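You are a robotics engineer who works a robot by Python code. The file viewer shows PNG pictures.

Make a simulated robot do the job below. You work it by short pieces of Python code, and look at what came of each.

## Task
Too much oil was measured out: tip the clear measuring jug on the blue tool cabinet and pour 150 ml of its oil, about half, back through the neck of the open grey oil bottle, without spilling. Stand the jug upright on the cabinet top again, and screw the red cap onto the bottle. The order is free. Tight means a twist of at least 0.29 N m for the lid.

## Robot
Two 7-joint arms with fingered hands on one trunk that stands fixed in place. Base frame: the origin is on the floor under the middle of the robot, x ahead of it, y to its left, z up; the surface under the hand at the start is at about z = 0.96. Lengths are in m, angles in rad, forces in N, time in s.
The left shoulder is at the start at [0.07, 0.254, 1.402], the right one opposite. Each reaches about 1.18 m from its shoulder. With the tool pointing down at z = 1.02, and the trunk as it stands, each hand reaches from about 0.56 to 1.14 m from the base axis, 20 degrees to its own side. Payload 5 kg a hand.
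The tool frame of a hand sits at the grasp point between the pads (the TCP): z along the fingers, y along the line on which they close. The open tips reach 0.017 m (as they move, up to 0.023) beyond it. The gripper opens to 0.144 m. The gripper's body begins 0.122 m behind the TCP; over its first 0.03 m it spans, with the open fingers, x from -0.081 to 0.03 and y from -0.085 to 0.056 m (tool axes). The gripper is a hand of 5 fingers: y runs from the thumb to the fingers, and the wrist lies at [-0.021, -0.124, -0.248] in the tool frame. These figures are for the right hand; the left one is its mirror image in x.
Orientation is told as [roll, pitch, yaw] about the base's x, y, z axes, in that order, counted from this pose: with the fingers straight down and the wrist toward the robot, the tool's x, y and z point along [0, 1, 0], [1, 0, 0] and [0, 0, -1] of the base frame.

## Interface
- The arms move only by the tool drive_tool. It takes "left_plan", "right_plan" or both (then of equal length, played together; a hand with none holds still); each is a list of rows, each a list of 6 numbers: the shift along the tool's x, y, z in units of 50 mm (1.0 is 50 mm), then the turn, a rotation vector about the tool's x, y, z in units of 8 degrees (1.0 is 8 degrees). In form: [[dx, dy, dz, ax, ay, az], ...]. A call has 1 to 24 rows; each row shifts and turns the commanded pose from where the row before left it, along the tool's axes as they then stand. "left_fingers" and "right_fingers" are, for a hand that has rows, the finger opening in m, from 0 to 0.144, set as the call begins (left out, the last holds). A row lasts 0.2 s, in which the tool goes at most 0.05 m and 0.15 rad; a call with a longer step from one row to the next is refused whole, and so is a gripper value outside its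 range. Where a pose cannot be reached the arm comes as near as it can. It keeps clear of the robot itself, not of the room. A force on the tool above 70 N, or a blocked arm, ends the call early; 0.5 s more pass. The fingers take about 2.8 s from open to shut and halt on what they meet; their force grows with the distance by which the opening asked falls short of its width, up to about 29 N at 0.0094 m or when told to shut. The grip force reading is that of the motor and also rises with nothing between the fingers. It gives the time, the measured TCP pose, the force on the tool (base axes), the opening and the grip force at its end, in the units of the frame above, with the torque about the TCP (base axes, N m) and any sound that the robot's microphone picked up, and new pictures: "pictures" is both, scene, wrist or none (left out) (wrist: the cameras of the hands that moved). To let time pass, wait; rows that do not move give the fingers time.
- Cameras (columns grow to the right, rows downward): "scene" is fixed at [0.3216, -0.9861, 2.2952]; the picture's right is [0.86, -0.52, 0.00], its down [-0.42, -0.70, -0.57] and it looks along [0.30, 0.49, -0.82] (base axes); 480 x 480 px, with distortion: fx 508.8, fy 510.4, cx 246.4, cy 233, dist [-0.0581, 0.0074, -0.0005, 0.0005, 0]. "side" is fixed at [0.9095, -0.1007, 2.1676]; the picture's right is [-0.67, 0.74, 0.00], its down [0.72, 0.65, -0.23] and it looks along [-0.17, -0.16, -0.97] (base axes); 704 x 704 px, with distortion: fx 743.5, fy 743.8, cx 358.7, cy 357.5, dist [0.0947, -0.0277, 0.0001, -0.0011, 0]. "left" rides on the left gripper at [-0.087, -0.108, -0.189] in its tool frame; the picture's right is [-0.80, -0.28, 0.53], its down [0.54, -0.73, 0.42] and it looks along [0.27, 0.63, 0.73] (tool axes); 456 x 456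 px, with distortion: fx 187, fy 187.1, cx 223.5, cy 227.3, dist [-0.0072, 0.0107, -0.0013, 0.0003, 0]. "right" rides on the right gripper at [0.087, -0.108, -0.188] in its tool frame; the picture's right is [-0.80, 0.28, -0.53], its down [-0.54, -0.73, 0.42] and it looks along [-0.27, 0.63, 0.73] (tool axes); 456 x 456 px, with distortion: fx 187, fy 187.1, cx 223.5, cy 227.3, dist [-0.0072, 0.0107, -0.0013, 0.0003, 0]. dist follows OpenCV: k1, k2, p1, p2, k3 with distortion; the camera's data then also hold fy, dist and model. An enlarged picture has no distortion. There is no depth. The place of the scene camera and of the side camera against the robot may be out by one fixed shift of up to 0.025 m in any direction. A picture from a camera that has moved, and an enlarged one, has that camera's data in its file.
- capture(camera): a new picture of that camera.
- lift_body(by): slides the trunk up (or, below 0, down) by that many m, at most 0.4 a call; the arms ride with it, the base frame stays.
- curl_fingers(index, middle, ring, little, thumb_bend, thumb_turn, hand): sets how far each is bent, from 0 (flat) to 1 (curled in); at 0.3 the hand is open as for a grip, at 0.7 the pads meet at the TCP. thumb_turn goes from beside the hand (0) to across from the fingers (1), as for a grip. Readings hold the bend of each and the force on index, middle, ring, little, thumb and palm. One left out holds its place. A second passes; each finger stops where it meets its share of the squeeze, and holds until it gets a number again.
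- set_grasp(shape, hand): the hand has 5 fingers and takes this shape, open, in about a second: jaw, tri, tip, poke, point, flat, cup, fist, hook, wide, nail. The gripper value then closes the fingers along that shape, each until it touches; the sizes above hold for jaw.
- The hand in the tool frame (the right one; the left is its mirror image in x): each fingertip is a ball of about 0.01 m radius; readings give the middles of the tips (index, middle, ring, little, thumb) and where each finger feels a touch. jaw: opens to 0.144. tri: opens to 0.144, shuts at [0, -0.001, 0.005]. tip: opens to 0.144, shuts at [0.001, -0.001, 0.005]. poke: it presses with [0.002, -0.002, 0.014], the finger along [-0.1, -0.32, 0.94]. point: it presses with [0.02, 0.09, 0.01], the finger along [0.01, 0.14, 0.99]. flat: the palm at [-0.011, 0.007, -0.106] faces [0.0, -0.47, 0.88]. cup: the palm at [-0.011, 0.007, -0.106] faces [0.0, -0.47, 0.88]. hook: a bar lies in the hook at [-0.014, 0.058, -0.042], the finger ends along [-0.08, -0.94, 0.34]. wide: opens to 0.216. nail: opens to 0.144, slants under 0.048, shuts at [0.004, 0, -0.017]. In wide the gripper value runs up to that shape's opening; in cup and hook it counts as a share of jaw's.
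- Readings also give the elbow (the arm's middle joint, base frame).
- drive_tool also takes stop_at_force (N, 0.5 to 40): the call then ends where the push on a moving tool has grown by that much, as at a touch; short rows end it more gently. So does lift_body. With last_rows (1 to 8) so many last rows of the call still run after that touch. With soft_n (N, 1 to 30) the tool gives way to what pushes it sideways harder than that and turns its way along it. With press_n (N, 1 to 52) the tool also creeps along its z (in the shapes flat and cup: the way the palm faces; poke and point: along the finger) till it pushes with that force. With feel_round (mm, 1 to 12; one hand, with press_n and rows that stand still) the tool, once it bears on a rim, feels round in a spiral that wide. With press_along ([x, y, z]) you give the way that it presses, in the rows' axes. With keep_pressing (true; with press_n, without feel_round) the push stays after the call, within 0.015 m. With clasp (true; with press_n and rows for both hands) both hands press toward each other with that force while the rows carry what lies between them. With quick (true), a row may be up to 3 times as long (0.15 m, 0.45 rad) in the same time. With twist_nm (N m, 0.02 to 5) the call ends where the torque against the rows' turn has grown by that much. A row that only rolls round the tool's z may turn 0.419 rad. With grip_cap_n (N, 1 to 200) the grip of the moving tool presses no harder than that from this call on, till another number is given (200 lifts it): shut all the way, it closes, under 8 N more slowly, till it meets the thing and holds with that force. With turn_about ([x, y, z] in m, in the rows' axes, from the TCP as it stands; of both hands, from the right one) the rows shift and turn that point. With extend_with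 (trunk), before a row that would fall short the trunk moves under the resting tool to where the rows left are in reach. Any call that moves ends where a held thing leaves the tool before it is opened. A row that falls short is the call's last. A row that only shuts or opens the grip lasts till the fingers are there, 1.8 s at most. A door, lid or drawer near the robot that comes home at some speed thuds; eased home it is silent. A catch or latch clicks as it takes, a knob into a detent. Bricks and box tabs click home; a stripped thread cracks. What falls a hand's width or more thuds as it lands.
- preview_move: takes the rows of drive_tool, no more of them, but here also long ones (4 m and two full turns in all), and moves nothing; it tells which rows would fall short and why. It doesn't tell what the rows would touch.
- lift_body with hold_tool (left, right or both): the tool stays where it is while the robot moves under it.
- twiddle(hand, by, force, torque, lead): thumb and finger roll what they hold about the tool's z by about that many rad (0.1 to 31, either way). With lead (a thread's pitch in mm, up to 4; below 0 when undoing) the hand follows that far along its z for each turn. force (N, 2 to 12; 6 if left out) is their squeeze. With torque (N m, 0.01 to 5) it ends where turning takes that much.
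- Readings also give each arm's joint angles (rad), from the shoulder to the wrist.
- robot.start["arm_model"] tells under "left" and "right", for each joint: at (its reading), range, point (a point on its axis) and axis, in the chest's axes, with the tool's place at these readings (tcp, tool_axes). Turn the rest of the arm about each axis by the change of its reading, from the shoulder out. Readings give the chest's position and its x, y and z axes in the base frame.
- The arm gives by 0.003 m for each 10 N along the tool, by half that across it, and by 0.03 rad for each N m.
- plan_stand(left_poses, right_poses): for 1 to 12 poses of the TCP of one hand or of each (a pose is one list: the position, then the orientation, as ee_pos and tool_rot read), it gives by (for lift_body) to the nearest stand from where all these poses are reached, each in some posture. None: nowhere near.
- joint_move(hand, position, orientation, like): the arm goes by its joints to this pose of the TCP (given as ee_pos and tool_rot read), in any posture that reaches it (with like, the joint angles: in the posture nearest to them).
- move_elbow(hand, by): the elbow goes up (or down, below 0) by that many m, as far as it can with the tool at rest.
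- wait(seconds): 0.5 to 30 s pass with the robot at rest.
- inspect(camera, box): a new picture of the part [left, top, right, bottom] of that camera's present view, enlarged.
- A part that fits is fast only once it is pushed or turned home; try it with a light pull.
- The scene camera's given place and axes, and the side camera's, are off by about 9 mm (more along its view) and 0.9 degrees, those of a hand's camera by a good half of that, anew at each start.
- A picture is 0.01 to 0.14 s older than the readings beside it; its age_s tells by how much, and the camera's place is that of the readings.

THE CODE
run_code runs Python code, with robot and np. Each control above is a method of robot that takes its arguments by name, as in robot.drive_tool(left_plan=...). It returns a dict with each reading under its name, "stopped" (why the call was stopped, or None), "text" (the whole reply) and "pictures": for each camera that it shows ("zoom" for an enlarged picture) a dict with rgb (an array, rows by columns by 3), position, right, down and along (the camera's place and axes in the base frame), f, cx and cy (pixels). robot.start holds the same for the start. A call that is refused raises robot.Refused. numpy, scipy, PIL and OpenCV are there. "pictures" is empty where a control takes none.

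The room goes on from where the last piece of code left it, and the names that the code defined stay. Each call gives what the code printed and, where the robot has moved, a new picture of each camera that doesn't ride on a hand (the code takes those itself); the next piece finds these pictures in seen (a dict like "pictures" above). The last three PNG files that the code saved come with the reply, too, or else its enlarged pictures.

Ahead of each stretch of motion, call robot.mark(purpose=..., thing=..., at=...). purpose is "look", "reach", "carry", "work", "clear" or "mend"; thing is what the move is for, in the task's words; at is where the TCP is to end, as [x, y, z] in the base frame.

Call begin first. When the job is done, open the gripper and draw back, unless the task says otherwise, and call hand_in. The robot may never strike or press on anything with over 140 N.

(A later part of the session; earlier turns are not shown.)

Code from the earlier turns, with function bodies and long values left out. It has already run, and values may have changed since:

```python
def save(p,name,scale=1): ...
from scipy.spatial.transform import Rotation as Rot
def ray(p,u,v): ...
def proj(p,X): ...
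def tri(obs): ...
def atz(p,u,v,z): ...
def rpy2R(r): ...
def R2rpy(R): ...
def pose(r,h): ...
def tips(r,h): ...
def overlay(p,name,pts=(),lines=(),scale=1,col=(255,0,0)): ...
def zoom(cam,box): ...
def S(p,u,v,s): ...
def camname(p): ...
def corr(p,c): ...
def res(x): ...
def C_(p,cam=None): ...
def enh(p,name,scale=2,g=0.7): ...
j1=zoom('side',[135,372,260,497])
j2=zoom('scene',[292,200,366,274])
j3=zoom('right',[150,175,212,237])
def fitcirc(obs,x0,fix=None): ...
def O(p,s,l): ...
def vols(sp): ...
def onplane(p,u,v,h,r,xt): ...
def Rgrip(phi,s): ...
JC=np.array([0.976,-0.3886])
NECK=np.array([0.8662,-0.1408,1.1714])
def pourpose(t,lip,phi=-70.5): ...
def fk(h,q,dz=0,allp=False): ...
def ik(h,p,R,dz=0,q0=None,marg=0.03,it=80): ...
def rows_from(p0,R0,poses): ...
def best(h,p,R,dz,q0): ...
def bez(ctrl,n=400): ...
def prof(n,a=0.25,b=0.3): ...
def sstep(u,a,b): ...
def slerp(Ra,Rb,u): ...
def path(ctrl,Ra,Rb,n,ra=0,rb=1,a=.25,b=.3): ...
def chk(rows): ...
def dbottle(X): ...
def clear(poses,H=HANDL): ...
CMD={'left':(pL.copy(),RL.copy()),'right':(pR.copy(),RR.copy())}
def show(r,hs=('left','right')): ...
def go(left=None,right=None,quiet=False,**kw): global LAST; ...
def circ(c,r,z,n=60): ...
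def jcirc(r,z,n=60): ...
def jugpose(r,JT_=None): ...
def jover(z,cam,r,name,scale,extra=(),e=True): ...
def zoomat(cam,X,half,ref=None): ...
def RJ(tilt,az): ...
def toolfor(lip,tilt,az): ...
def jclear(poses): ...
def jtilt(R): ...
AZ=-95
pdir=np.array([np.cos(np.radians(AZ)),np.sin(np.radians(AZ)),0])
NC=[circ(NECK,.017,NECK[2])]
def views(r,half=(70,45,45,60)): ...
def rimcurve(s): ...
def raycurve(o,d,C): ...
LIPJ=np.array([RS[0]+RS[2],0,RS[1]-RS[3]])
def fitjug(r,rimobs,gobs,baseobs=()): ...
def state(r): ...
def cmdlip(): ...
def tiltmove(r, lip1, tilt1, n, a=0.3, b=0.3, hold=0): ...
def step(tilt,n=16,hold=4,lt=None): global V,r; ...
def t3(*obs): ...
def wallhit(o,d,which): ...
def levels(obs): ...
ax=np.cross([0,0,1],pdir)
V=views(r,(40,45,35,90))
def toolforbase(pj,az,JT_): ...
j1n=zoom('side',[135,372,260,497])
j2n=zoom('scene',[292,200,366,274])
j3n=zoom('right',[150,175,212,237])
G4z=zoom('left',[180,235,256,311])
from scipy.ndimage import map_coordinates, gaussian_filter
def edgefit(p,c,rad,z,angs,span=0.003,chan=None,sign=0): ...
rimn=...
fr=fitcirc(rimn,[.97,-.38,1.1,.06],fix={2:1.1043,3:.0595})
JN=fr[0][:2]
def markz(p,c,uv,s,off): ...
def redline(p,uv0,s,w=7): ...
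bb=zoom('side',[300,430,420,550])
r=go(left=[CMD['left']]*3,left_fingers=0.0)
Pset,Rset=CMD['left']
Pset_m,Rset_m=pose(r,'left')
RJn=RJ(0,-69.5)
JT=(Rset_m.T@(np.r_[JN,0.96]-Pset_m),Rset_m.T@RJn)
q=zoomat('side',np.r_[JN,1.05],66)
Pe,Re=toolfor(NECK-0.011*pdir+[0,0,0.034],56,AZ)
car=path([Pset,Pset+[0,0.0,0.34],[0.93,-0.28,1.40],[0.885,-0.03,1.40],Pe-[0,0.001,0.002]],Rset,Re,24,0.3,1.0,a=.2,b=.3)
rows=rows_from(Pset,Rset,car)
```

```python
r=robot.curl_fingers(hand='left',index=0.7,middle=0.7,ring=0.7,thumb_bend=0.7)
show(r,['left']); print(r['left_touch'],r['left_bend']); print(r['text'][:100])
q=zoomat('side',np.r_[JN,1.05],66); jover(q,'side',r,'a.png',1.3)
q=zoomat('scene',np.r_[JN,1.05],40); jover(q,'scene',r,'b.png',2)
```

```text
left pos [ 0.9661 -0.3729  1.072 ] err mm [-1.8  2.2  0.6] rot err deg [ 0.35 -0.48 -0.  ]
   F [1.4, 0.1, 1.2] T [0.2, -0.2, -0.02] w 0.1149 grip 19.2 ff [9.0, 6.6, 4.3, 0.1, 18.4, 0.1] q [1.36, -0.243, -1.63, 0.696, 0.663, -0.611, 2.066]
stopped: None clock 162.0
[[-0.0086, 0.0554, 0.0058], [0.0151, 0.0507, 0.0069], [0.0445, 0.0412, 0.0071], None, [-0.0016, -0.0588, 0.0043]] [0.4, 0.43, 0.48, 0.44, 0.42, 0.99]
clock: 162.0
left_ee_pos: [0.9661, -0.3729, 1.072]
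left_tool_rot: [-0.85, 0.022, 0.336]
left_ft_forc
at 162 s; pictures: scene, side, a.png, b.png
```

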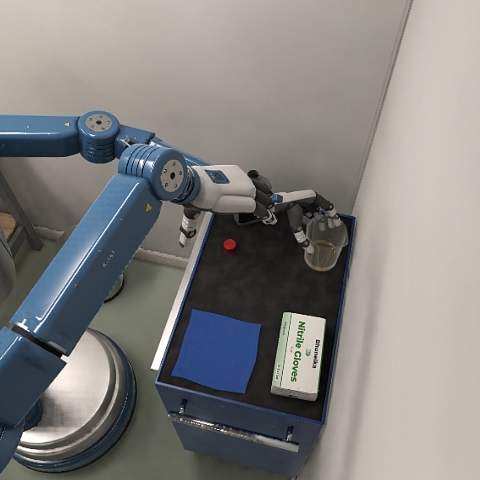

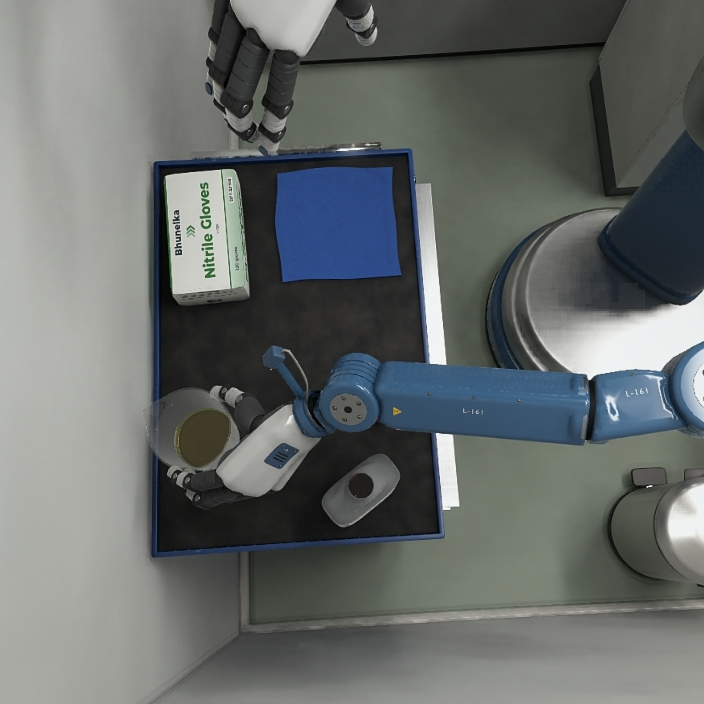

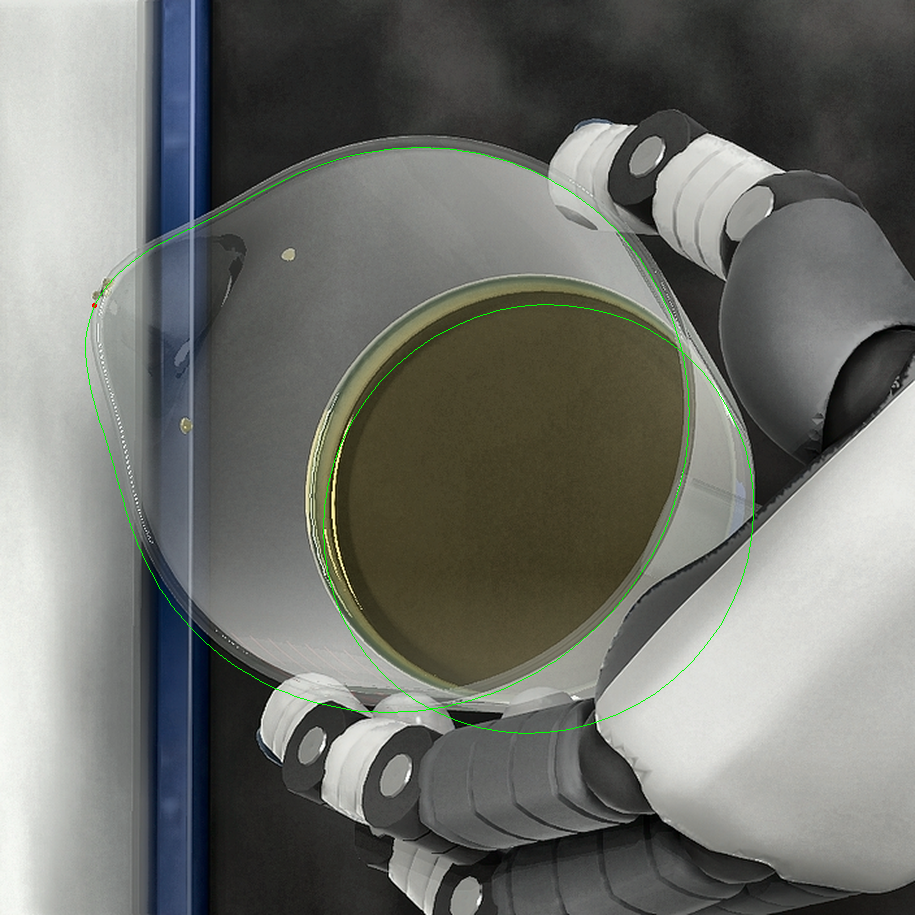

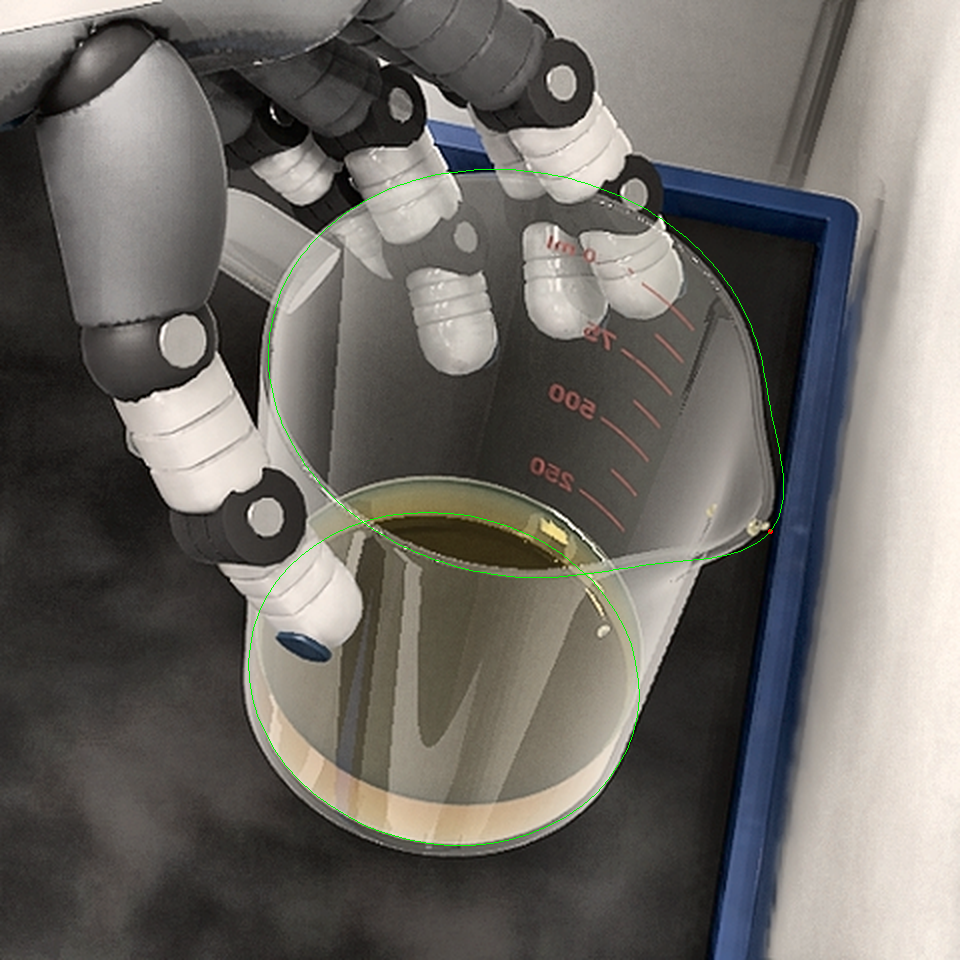

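```python
up=path([Pset,Pset+[0,0,0.06],Pset+[-0.008,0.014,0.13]],Rset,Rset,9,a=.4,b=.4)
r=go(left=up); print(r['left_touch'])
wB1=robot.wait(seconds=8); r=wB1; print(r['left_mean force'],r['left_touch'],r['left_finger forces'])
pj,Rj=jugpose(r); cj=pj+Rj@[0.005,0,0.08]
m1=zoomat('side',cj,70); m2=zoomat('scene',cj,42); m3=zoomat('right',cj,40)
jover(m1,'side',r,'a.png',1.3); jover(m2,'scene',r,'b.png',2); jover(m3,'right',r,'c.png',2)
```

```text
left pos [ 0.9579 -0.3601  1.2019] err mm [-2.   1.   0.5] rot err deg [ 0.15 -0.07  0.05]
   F [0.1, -0.1, -3.1] T [0.0, 0.0, -0.02] w 0.115 grip 19.8 ff [10.3, 6.9, 3.1, 0.0, 19.9, 0.1] q [1.489, -0.14, -1.538, 0.918, 0.749, -0.789, 2.025]
stopped: None clock 164.3
[[-0.0093, 0.0552, 0.0063], [0.0153, 0.0511, 0.0086], [0.0431, 0.0404, 0.0076], None, [-0.0024, -0.0597, 0.0043]]
[0.02, 0.04, -3.02] [[-0.0092, 0.0554, 0.0053], [0.0154, 0.0513, 0.0082], [0.0442, 0.0396, 0.0081], None, [-0.0024, -0.0601, 0.0039]] [10.4, 7.0, 3.0, 0.0, 19.8, 0.1]
at 172 s; pictures: scene, side, a.png, b.png, c.png
```

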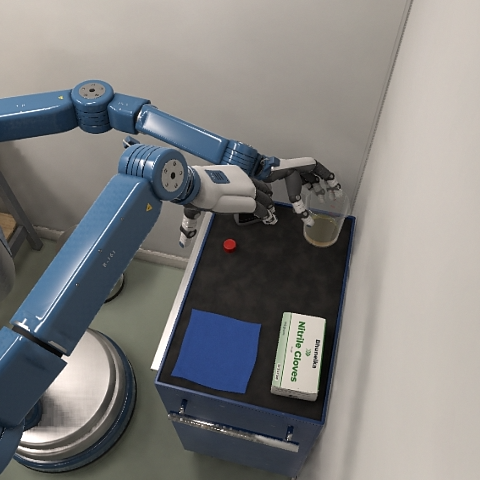

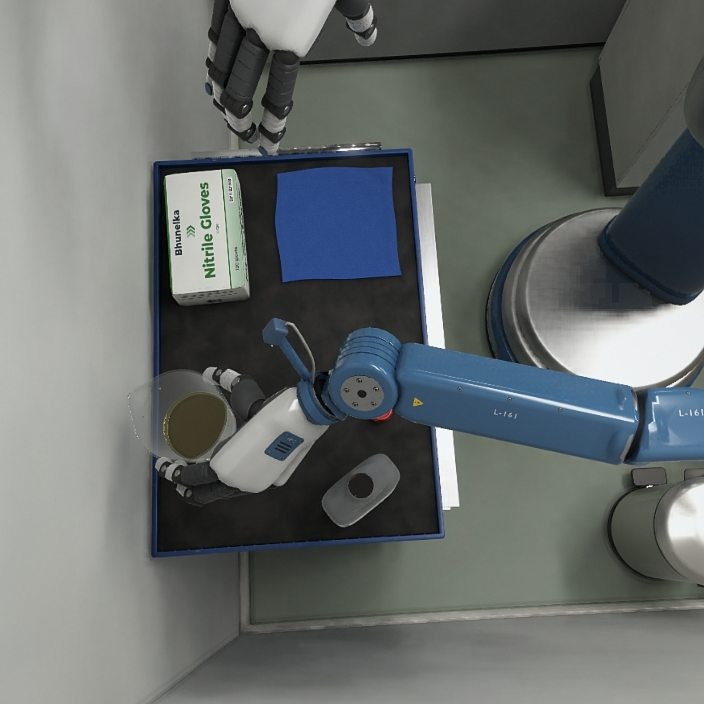

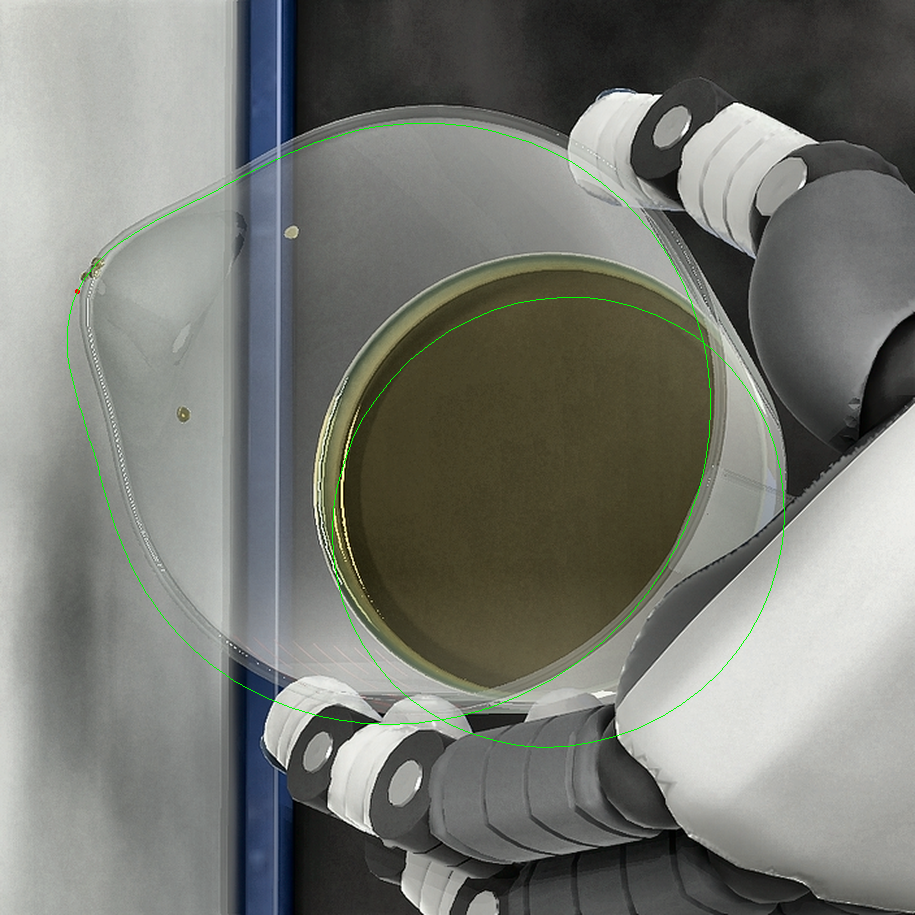

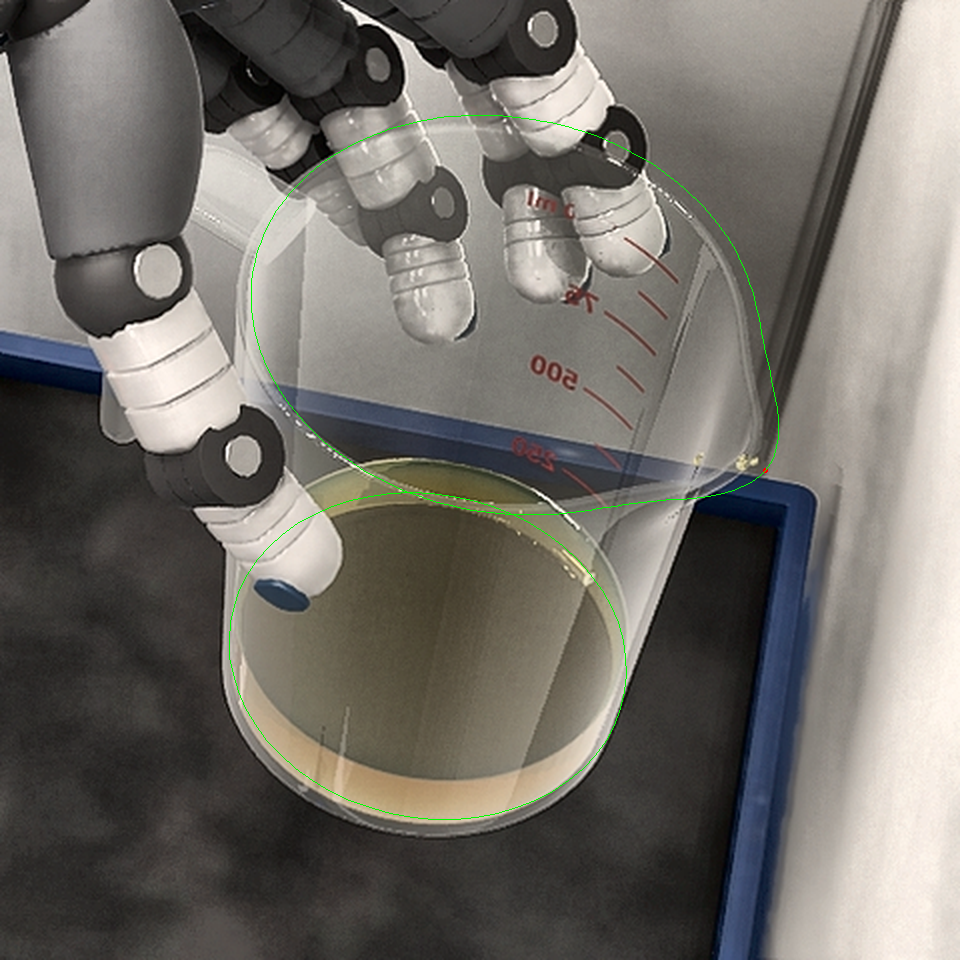

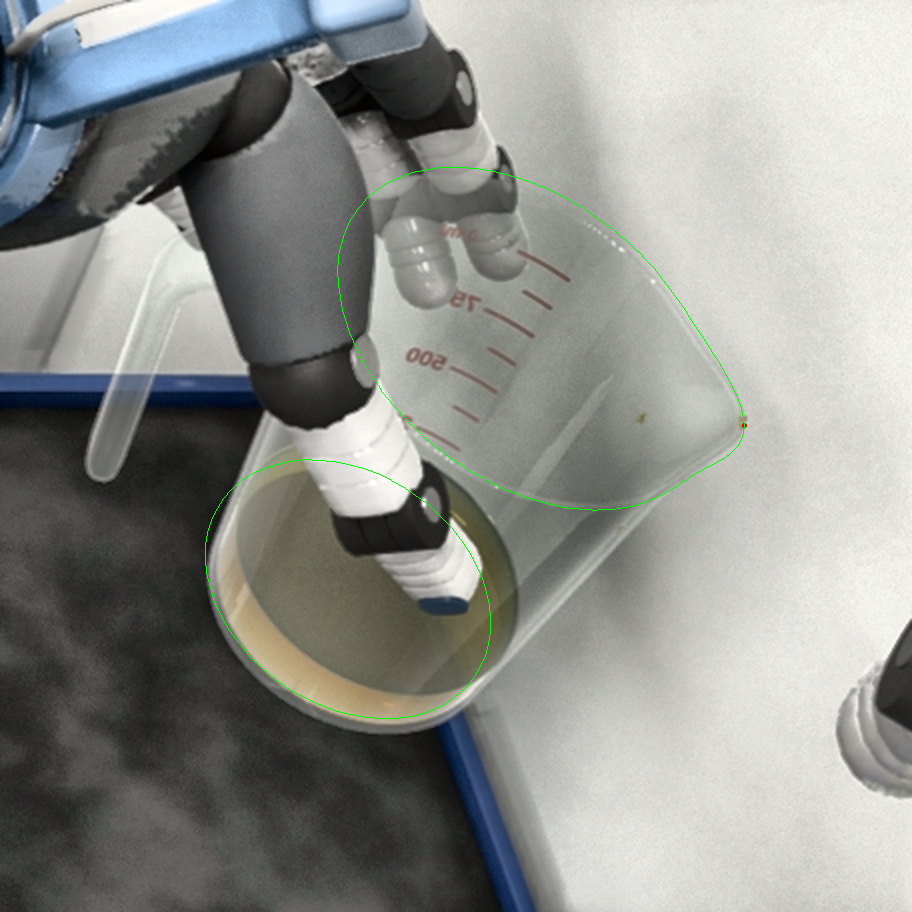

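```python
ro=O(m1,1.3,[(435,104),(330,122),(230,178),(140,224),(95,262),(79,310),(90,380),(115,480),(155,575),(220,645),(550,130),(660,215),(718,330),(722,440),(690,540),(610,640),(520,692)])+O(m2,2,[(237,320),(262,225),(320,160),(650,180),(720,250),(752,340),(765,430),(750,468),(700,493),(620,508),(520,514),(410,500),(310,440),(260,380)])+O(m3,2,[(600,228),(660,285),(715,360),(745,420),(728,455),(680,482),(590,513),(500,492),(430,443)])
go_=list(zip(O(m2,2,[(624,238),(678,283),(639,292),(668,319),(604,311),(656,355),(617,366),(644,392),(583,387),(633,429)]),range(10)))+list(zip(O(m3,2,[(517,251),(570,281),(523,291),(552,309),(484,309),(534,336),(489,348),(516,365),(451,367),(497,392),(454,406),(479,421)]),range(12)))
bo=O(m2,2,[(223,670),(245,740),(320,808),(440,838),(540,812),(605,745)])+O(m3,2,[(207,580),(228,645),(300,710),(385,734),(455,716)])+O(m1,1.3,[(787,470),(772,400)])
JT=fitjug(r,ro,go_,bo); JT_up2=JT
p0,R0_=CMD['left']
Pe,Re=toolfor(NECK-0.011*pdir+[0,0,0.033],56,AZ); print(Pe)
car=path([p0,[0.955,-0.345,1.36],[0.91,-0.20,1.36],[0.885,-0.03,1.37],Pe-[-0.001,0.001,0.001]],R0_,Re,22,0.12,1.0,a=.2,b=.35)
rows=rows_from(p0,R0_,car); print(chk(rows)); jc_=jclear(car); print(jc_)
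pv=robot.preview_move(left_plan=rows)['text']; print(pv)
assert jc_.min()>0.025 and pv.startswith('every')
r=go(left=car)
wB2=robot.wait(seconds=10); r=wB2; print(r['left_mean force'],r['left_touch'],r['left_finger forces'])
V=views(r,(50,45,40,90))
jover(V['right'],'right',r,'a.png',2,NC); jover(V['left'],'left',r,'b.png',2,NC); jover(V['scene'],'scene',r,'c.png',2,NC)
```

```text
shift mm [-0.8 -4.1  0.7] rot deg [-1.5  -1.5  -0.46] rms mm 0.38
[ 0.8791 -0.0605  1.2568]
(22, np.float64(0.0279), np.float64(0.116))
[0.101 0.099 0.097 0.097 0.094 0.09  0.091 0.085 0.076 0.072 0.062 0.051 0.05  0.064 0.079 0.081 0.074 0.06  0.047 0.038 0.032 0.031]
every row is in reach
left fingertips at the last pose, as now bent (base frame): [[0.939, -0.073, 1.245], [0.938, -0.048, 1.249], [0.928, -0.017, 1.256], [0.943, -0.003, 1.28], [0.811, -0.055, 1.251]]
left pos [ 0.8781 -0.0605  1.2532] err mm [-2.   1.  -2.6] rot err deg [-0.11  0.11  0.1 ]
   F [0.0, -0.2, -3.3] T [-0.12, 0.0, -0.01] w 0.1149 grip 18.4 ff [10.2, 6.6, 1.6, 0.1, 18.4, 0.0] q [1.782, 0.195, -1.66, 1.314, 1.164, -1.363, 1.037]
stopped: None clock 177.6
[-0.02, 0.06, -3.04] [[-0.009, 0.0546, 0.0066], [0.0154, 0.0504, 0.008], [0.0432, 0.0372, 0.0081], None, [-0.004, -0.0599, 0.0041]] [10.3, 6.5, 1.6, 0.0, 18.4, 0.0]
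lip-neck mm [ 0.  10.7 29.7] tilt 55.87917727159832
at 188 s; pictures: scene, side, a.png, b.png, c.png
```

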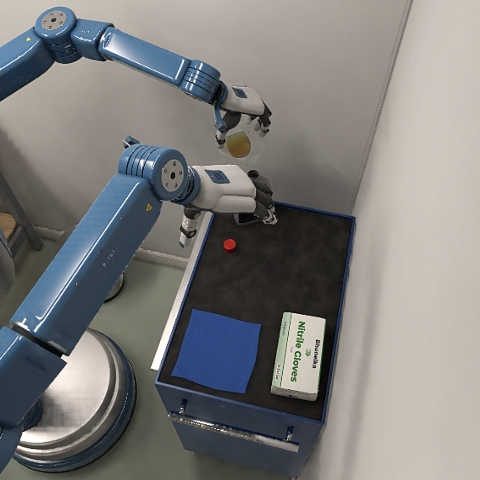

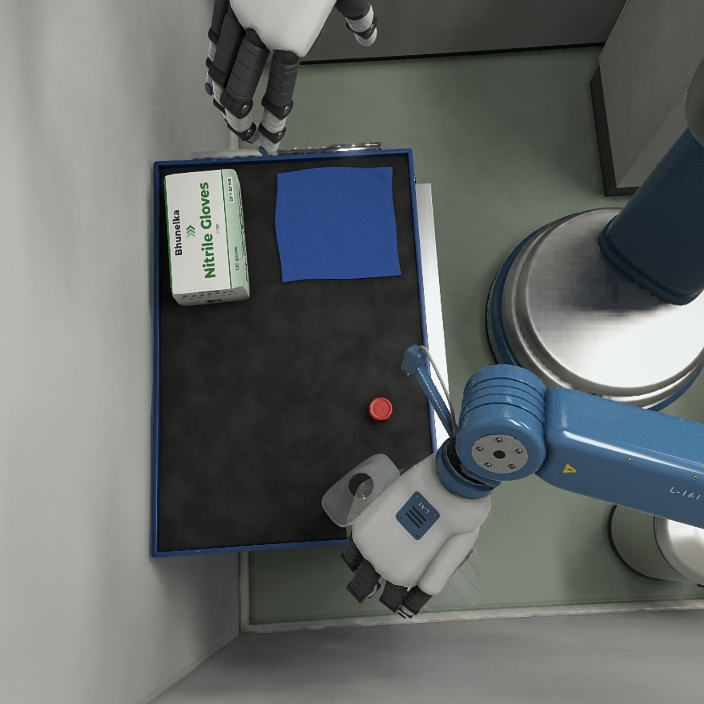

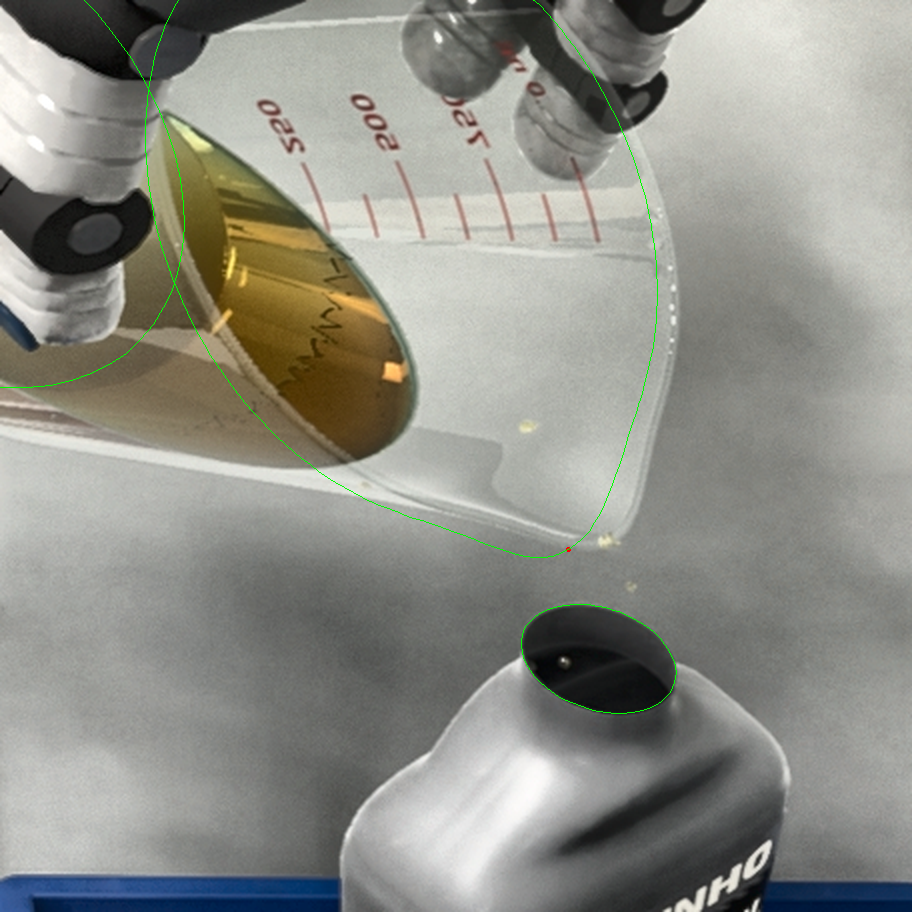

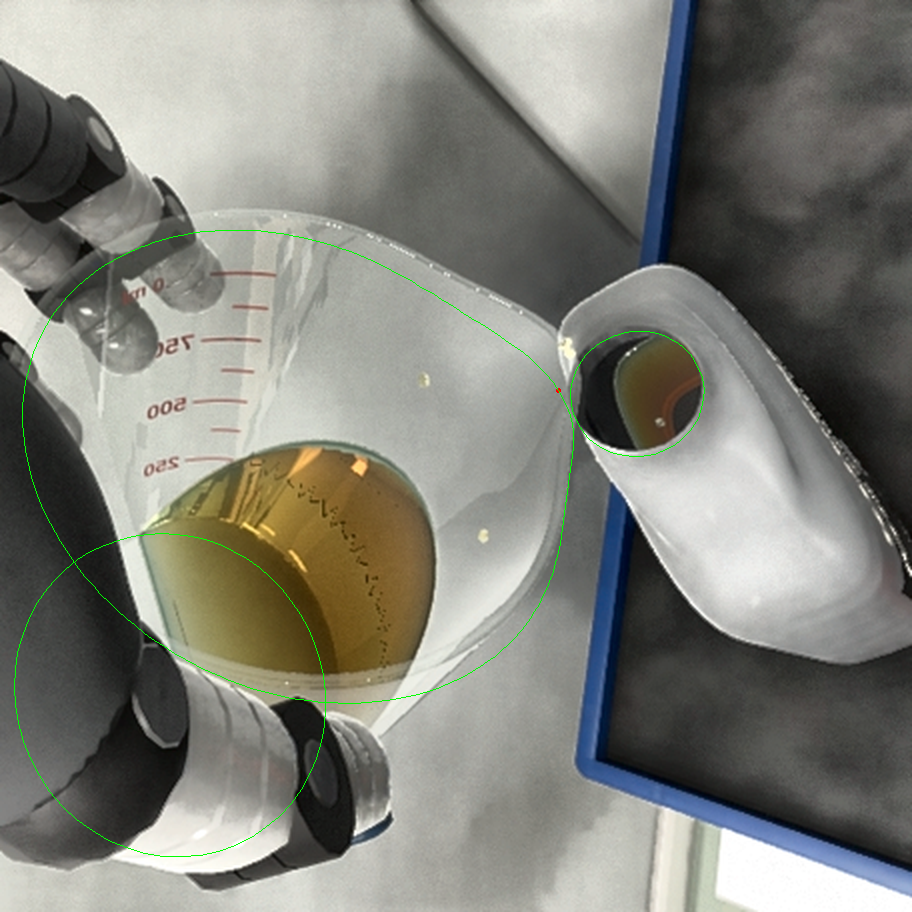

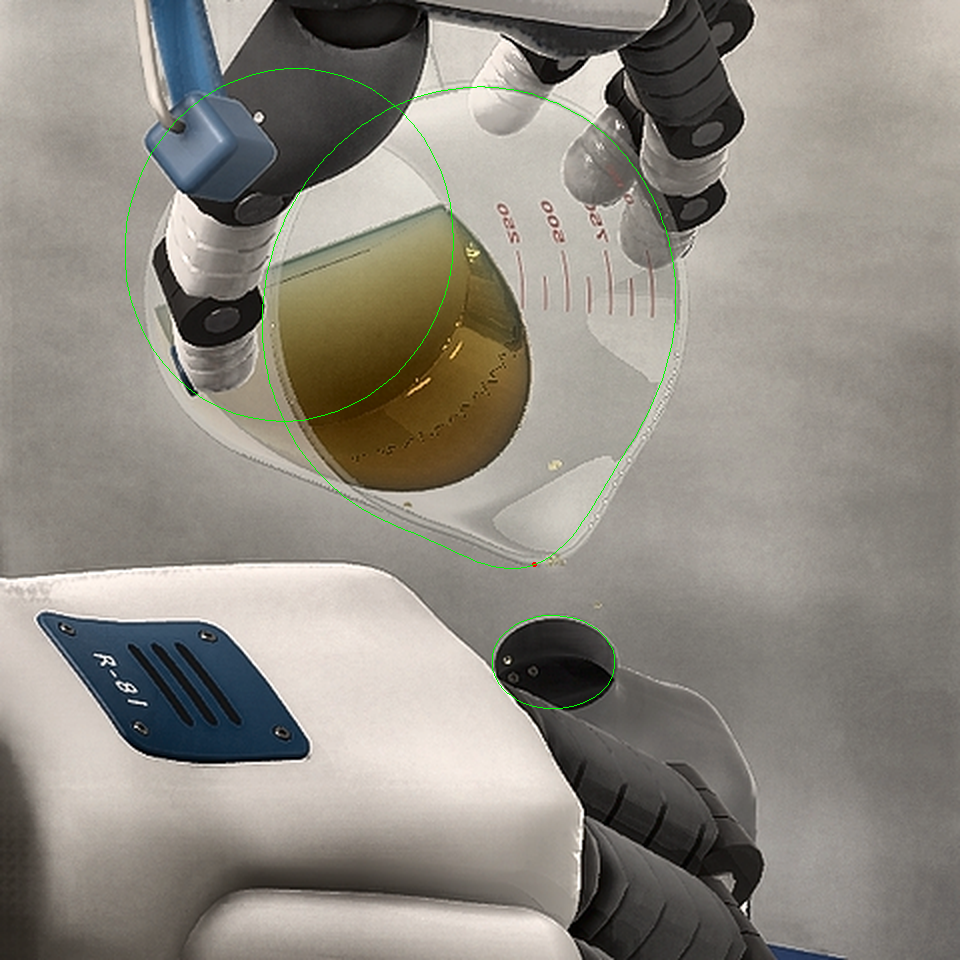

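```python
ro=O(V['right'],2,[(660,200),(680,310),(665,420),(640,500),(622,535),(595,547),(550,539),(470,520),(380,485),(290,410),(200,290),(160,170)])+O(V['left'],2,[(240,208),(340,223),(440,265),(530,310),(570,345),(578,390),(568,480),(548,580),(490,652),(400,685),(300,685)])+O(V['scene'],2,[(688,290),(675,375),(630,465),(590,535),(560,562),(530,567),(480,555),(410,525),(330,470),(285,400),(270,310),(460,91),(560,103)])
go_=list(zip(O(V['left'],2,[(212,273),(276,274),(234,306),(269,309),(201,340),(262,340),(221,369),(255,371),(192,402),(248,402),(211,429),(241,431)]),range(12)))+list(zip(O(V['right'],2,[(572,158),(599,242),(543,194),(556,241),(486,158),(513,241),(456,193),(469,240),(397,161),(424,239),(365,194),(378,238)]),range(12)))+list(zip(O(V['scene'],2,[(648,251),(653,318),(630,279),(633,315),(606,250),(611,315),(587,276),(590,313),(563,250),(568,312),(545,276),(547,311)]),range(12)))
bo=O(V['scene'],2,[(144,290),(152,250),(160,370)])
JT=fitjug(r,ro,go_,bo); state(r)
print('lip drop',*t3(S(V['right'],607,541,2),S(V['left'],567,347,2),S(V['scene'],555,560,2)))
LT=NECK+np.array([-0.001,0.006,0.0255])
mv=tiltmove(r,LT,62,12,a=.3,b=.4)
print(jclear(mv)); print(robot.preview_move(left_plan=rows_from(*CMD['left'],[mv[-1],tiltmove(r,LT,68,1)[-1],tiltmove(r,LT,74,1)[-1]]))['text'])
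```

```text
shift mm [2.2 1.3 4. ] rot deg [-0.55 -6.46  0.52] rms mm 0.66
lip-neck mm [ 1.6  1.6 37.8] lowest [ 1.6  1.6 37.8] ZYX [-94.05  49.42   0.06] tilt 49.42
lip drop [ 1.4  1.7 39.9] [0.9 1.3 0.5]
[0.035 0.035 0.035 0.034 0.033 0.032 0.03  0.029 0.028 0.028 0.028 0.027]
every row is in reach
left fingertips at the last pose, as now bent (base frame): [[0.936, -0.091, 1.259], [0.933, -0.068, 1.273], [0.922, -0.043, 1.291], [0.939, -0.042, 1.319], [0.807, -0.074, 1.268]]
at 188 s; pictures: scene, side
```

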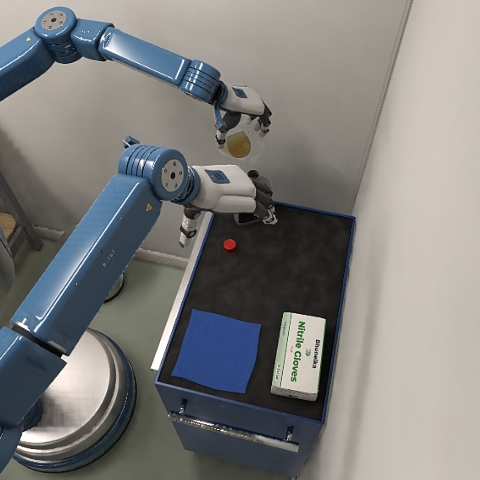

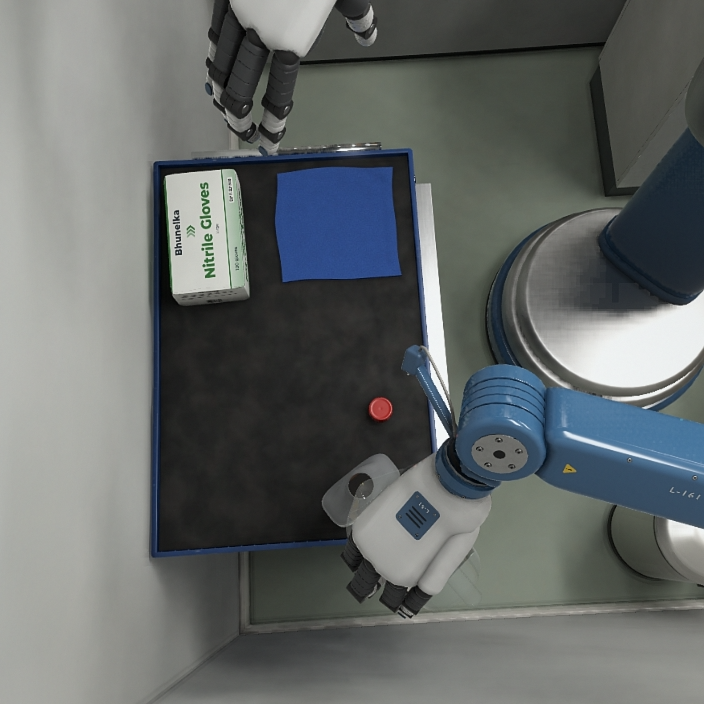

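```python
robot.mark(purpose='work',thing='pour the missing oil from the jug into the oil bottle',at=[float(x) for x in toolfor(LT,68,AZ)[0]])
mv=tiltmove(r,LT,63,12,a=.3,b=.5,hold=2)
r=go(left=mv); print(r['left_touch']); state(r)
wB3=robot.wait(seconds=6); r=wB3; print(r['left_mean force'])
V=views(r,(40,45,35,90))
jover(V['right'],'right',r,'a.png',2,NC); jover(V['left'],'left',r,'b.png',2,NC); jover(V['scene'],'scene',r,'c.png',2,NC)
```

```text
left pos [ 0.8767 -0.0686  1.2595] err mm [-1.   1.2 -1.3] rot err deg [-0.53 -0.01  0.38]
   F [0.6, -0.1, -2.8] T [-0.14, 0.0, 0.01] w 0.1149 grip 17.8 ff [10.2, 6.5, 1.3, 0.0, 17.9, 0.1] q [1.826, 0.07, -1.742, 1.227, 1.136, -1.478, 0.956]
stopped: None clock 190.4
[[-0.0091, 0.0551, 0.0065], [0.0152, 0.0497, 0.0074], [0.0434, 0.0357, 0.0077], None, [-0.004, -0.0596, 0.0045]]
lip-neck mm [ 0.4  5.8 27.1] lowest [ 0.4  5.8 27.1] ZYX [-94.65  62.6    0.15] tilt 62.6
[-0.02, -0.05, -3.04]
lip-neck mm [ 0.4  5.6 27. ] tilt 62.597805029410125
at 196 s; pictures: scene, side, a.png, b.png, c.png
```

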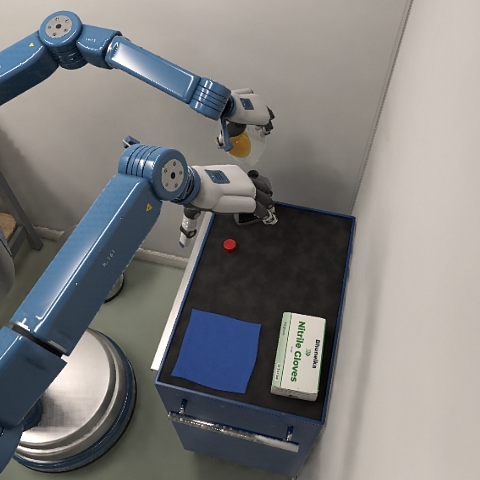

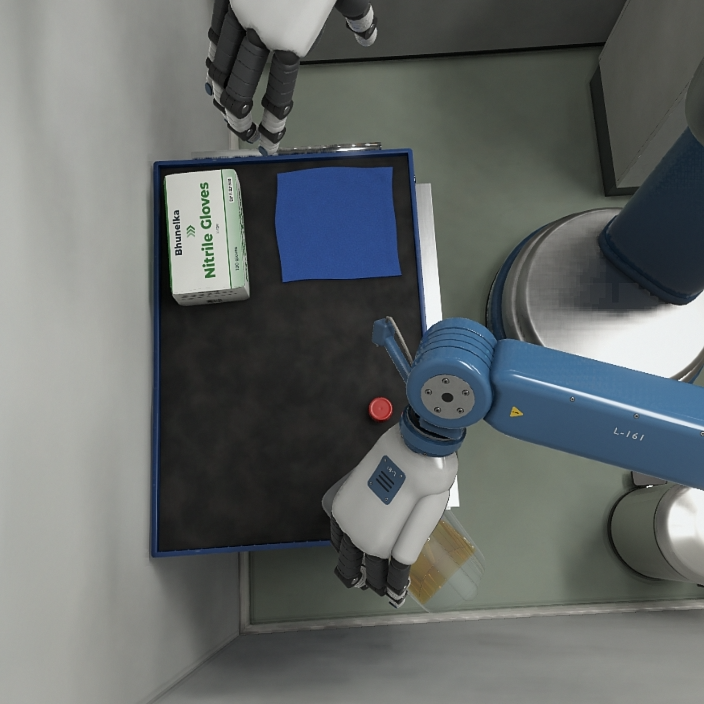

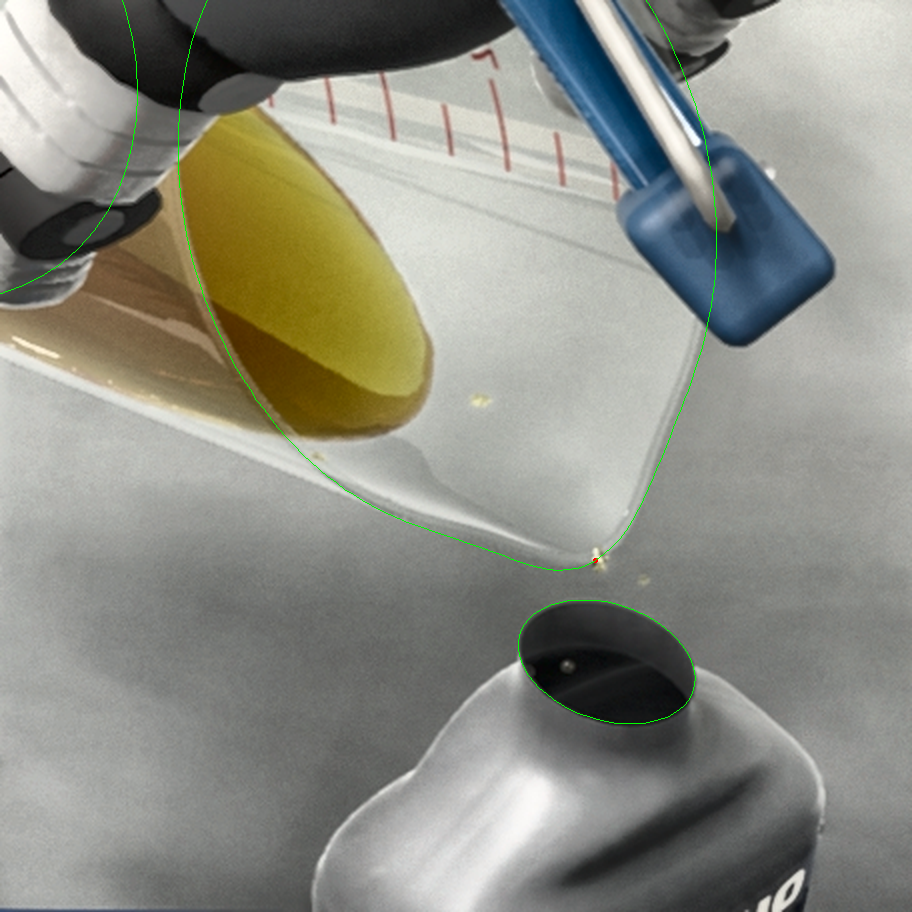

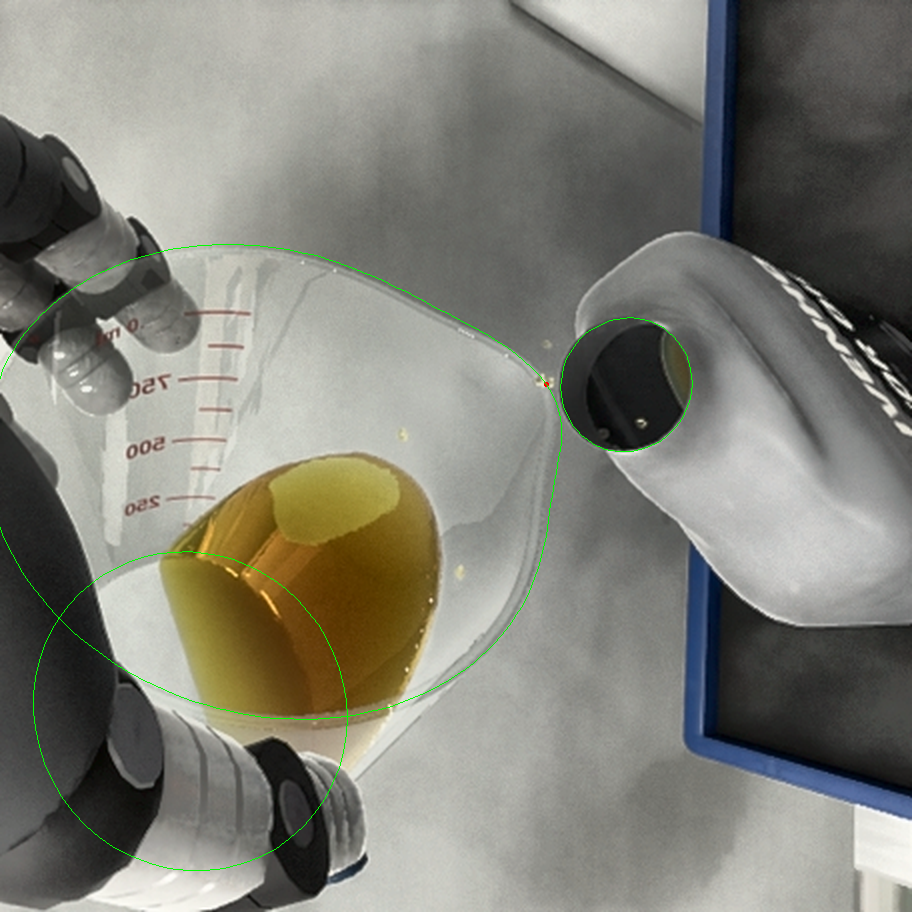

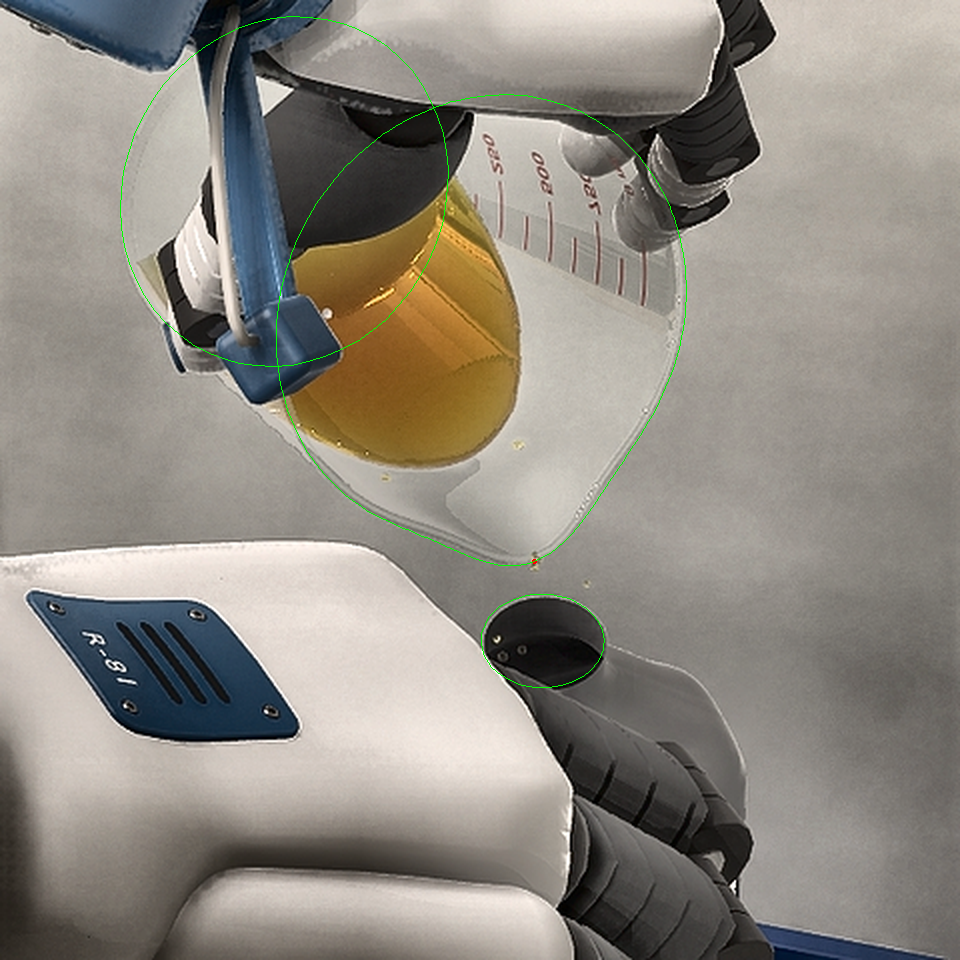

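```python
LT=NECK+np.array([-0.0003,0.0052,0.0255])
def nudge(deg,n,shift=(0,0,0),hold=0):
    p,R=CMD['left']; t,Q=JT; lt=t+Q@LIPJ; lipc=p+R@lt; mv=[]
    for u in prof(n,.25,.3):
        Ru=Rot.from_rotvec(ax*np.radians(deg)*u).as_matrix()@R; mv.append((lipc+u*np.array(shift)-Ru@lt,Ru))
    return mv+[mv[-1]]*hold
def look(r):
    global V
    V=views(r,(40,45,35,90))
    jover(V['right'],'right',r,'a.png',2,NC); jover(V['left'],'left',r,'b.png',2,NC); jover(V['scene'],'scene',r,'c.png',2,NC)
r=go(left=nudge(3.6,10,(-0.0005,-0.0004,-0.0015),hold=5)); state(r); look(r)
```

```text
left pos [ 0.8752 -0.0723  1.2629] err mm [-1.6  1.9 -0.5] rot err deg [-0.09  0.23 -0.16]
   F [-0.1, -0.3, -3.1] T [-0.11, 0.02, 0.01] w 0.1149 grip 17.8 ff [10.0, 6.9, 1.1, 0.0, 18.0, 0.0] q [1.834, 0.03, -1.759, 1.196, 1.129, -1.511, 0.922]
stopped: None clock 199.5
lip-neck mm [-1.7  6.7 26. ] lowest [-1.4  6.6 26. ] ZYX [-95.83  66.61  -0.56] tilt 66.61
lip-neck mm [-1.7  6.7 26. ] tilt 66.61187098575458
at 200 s; pictures: scene, side, a.png, b.png, c.png
```

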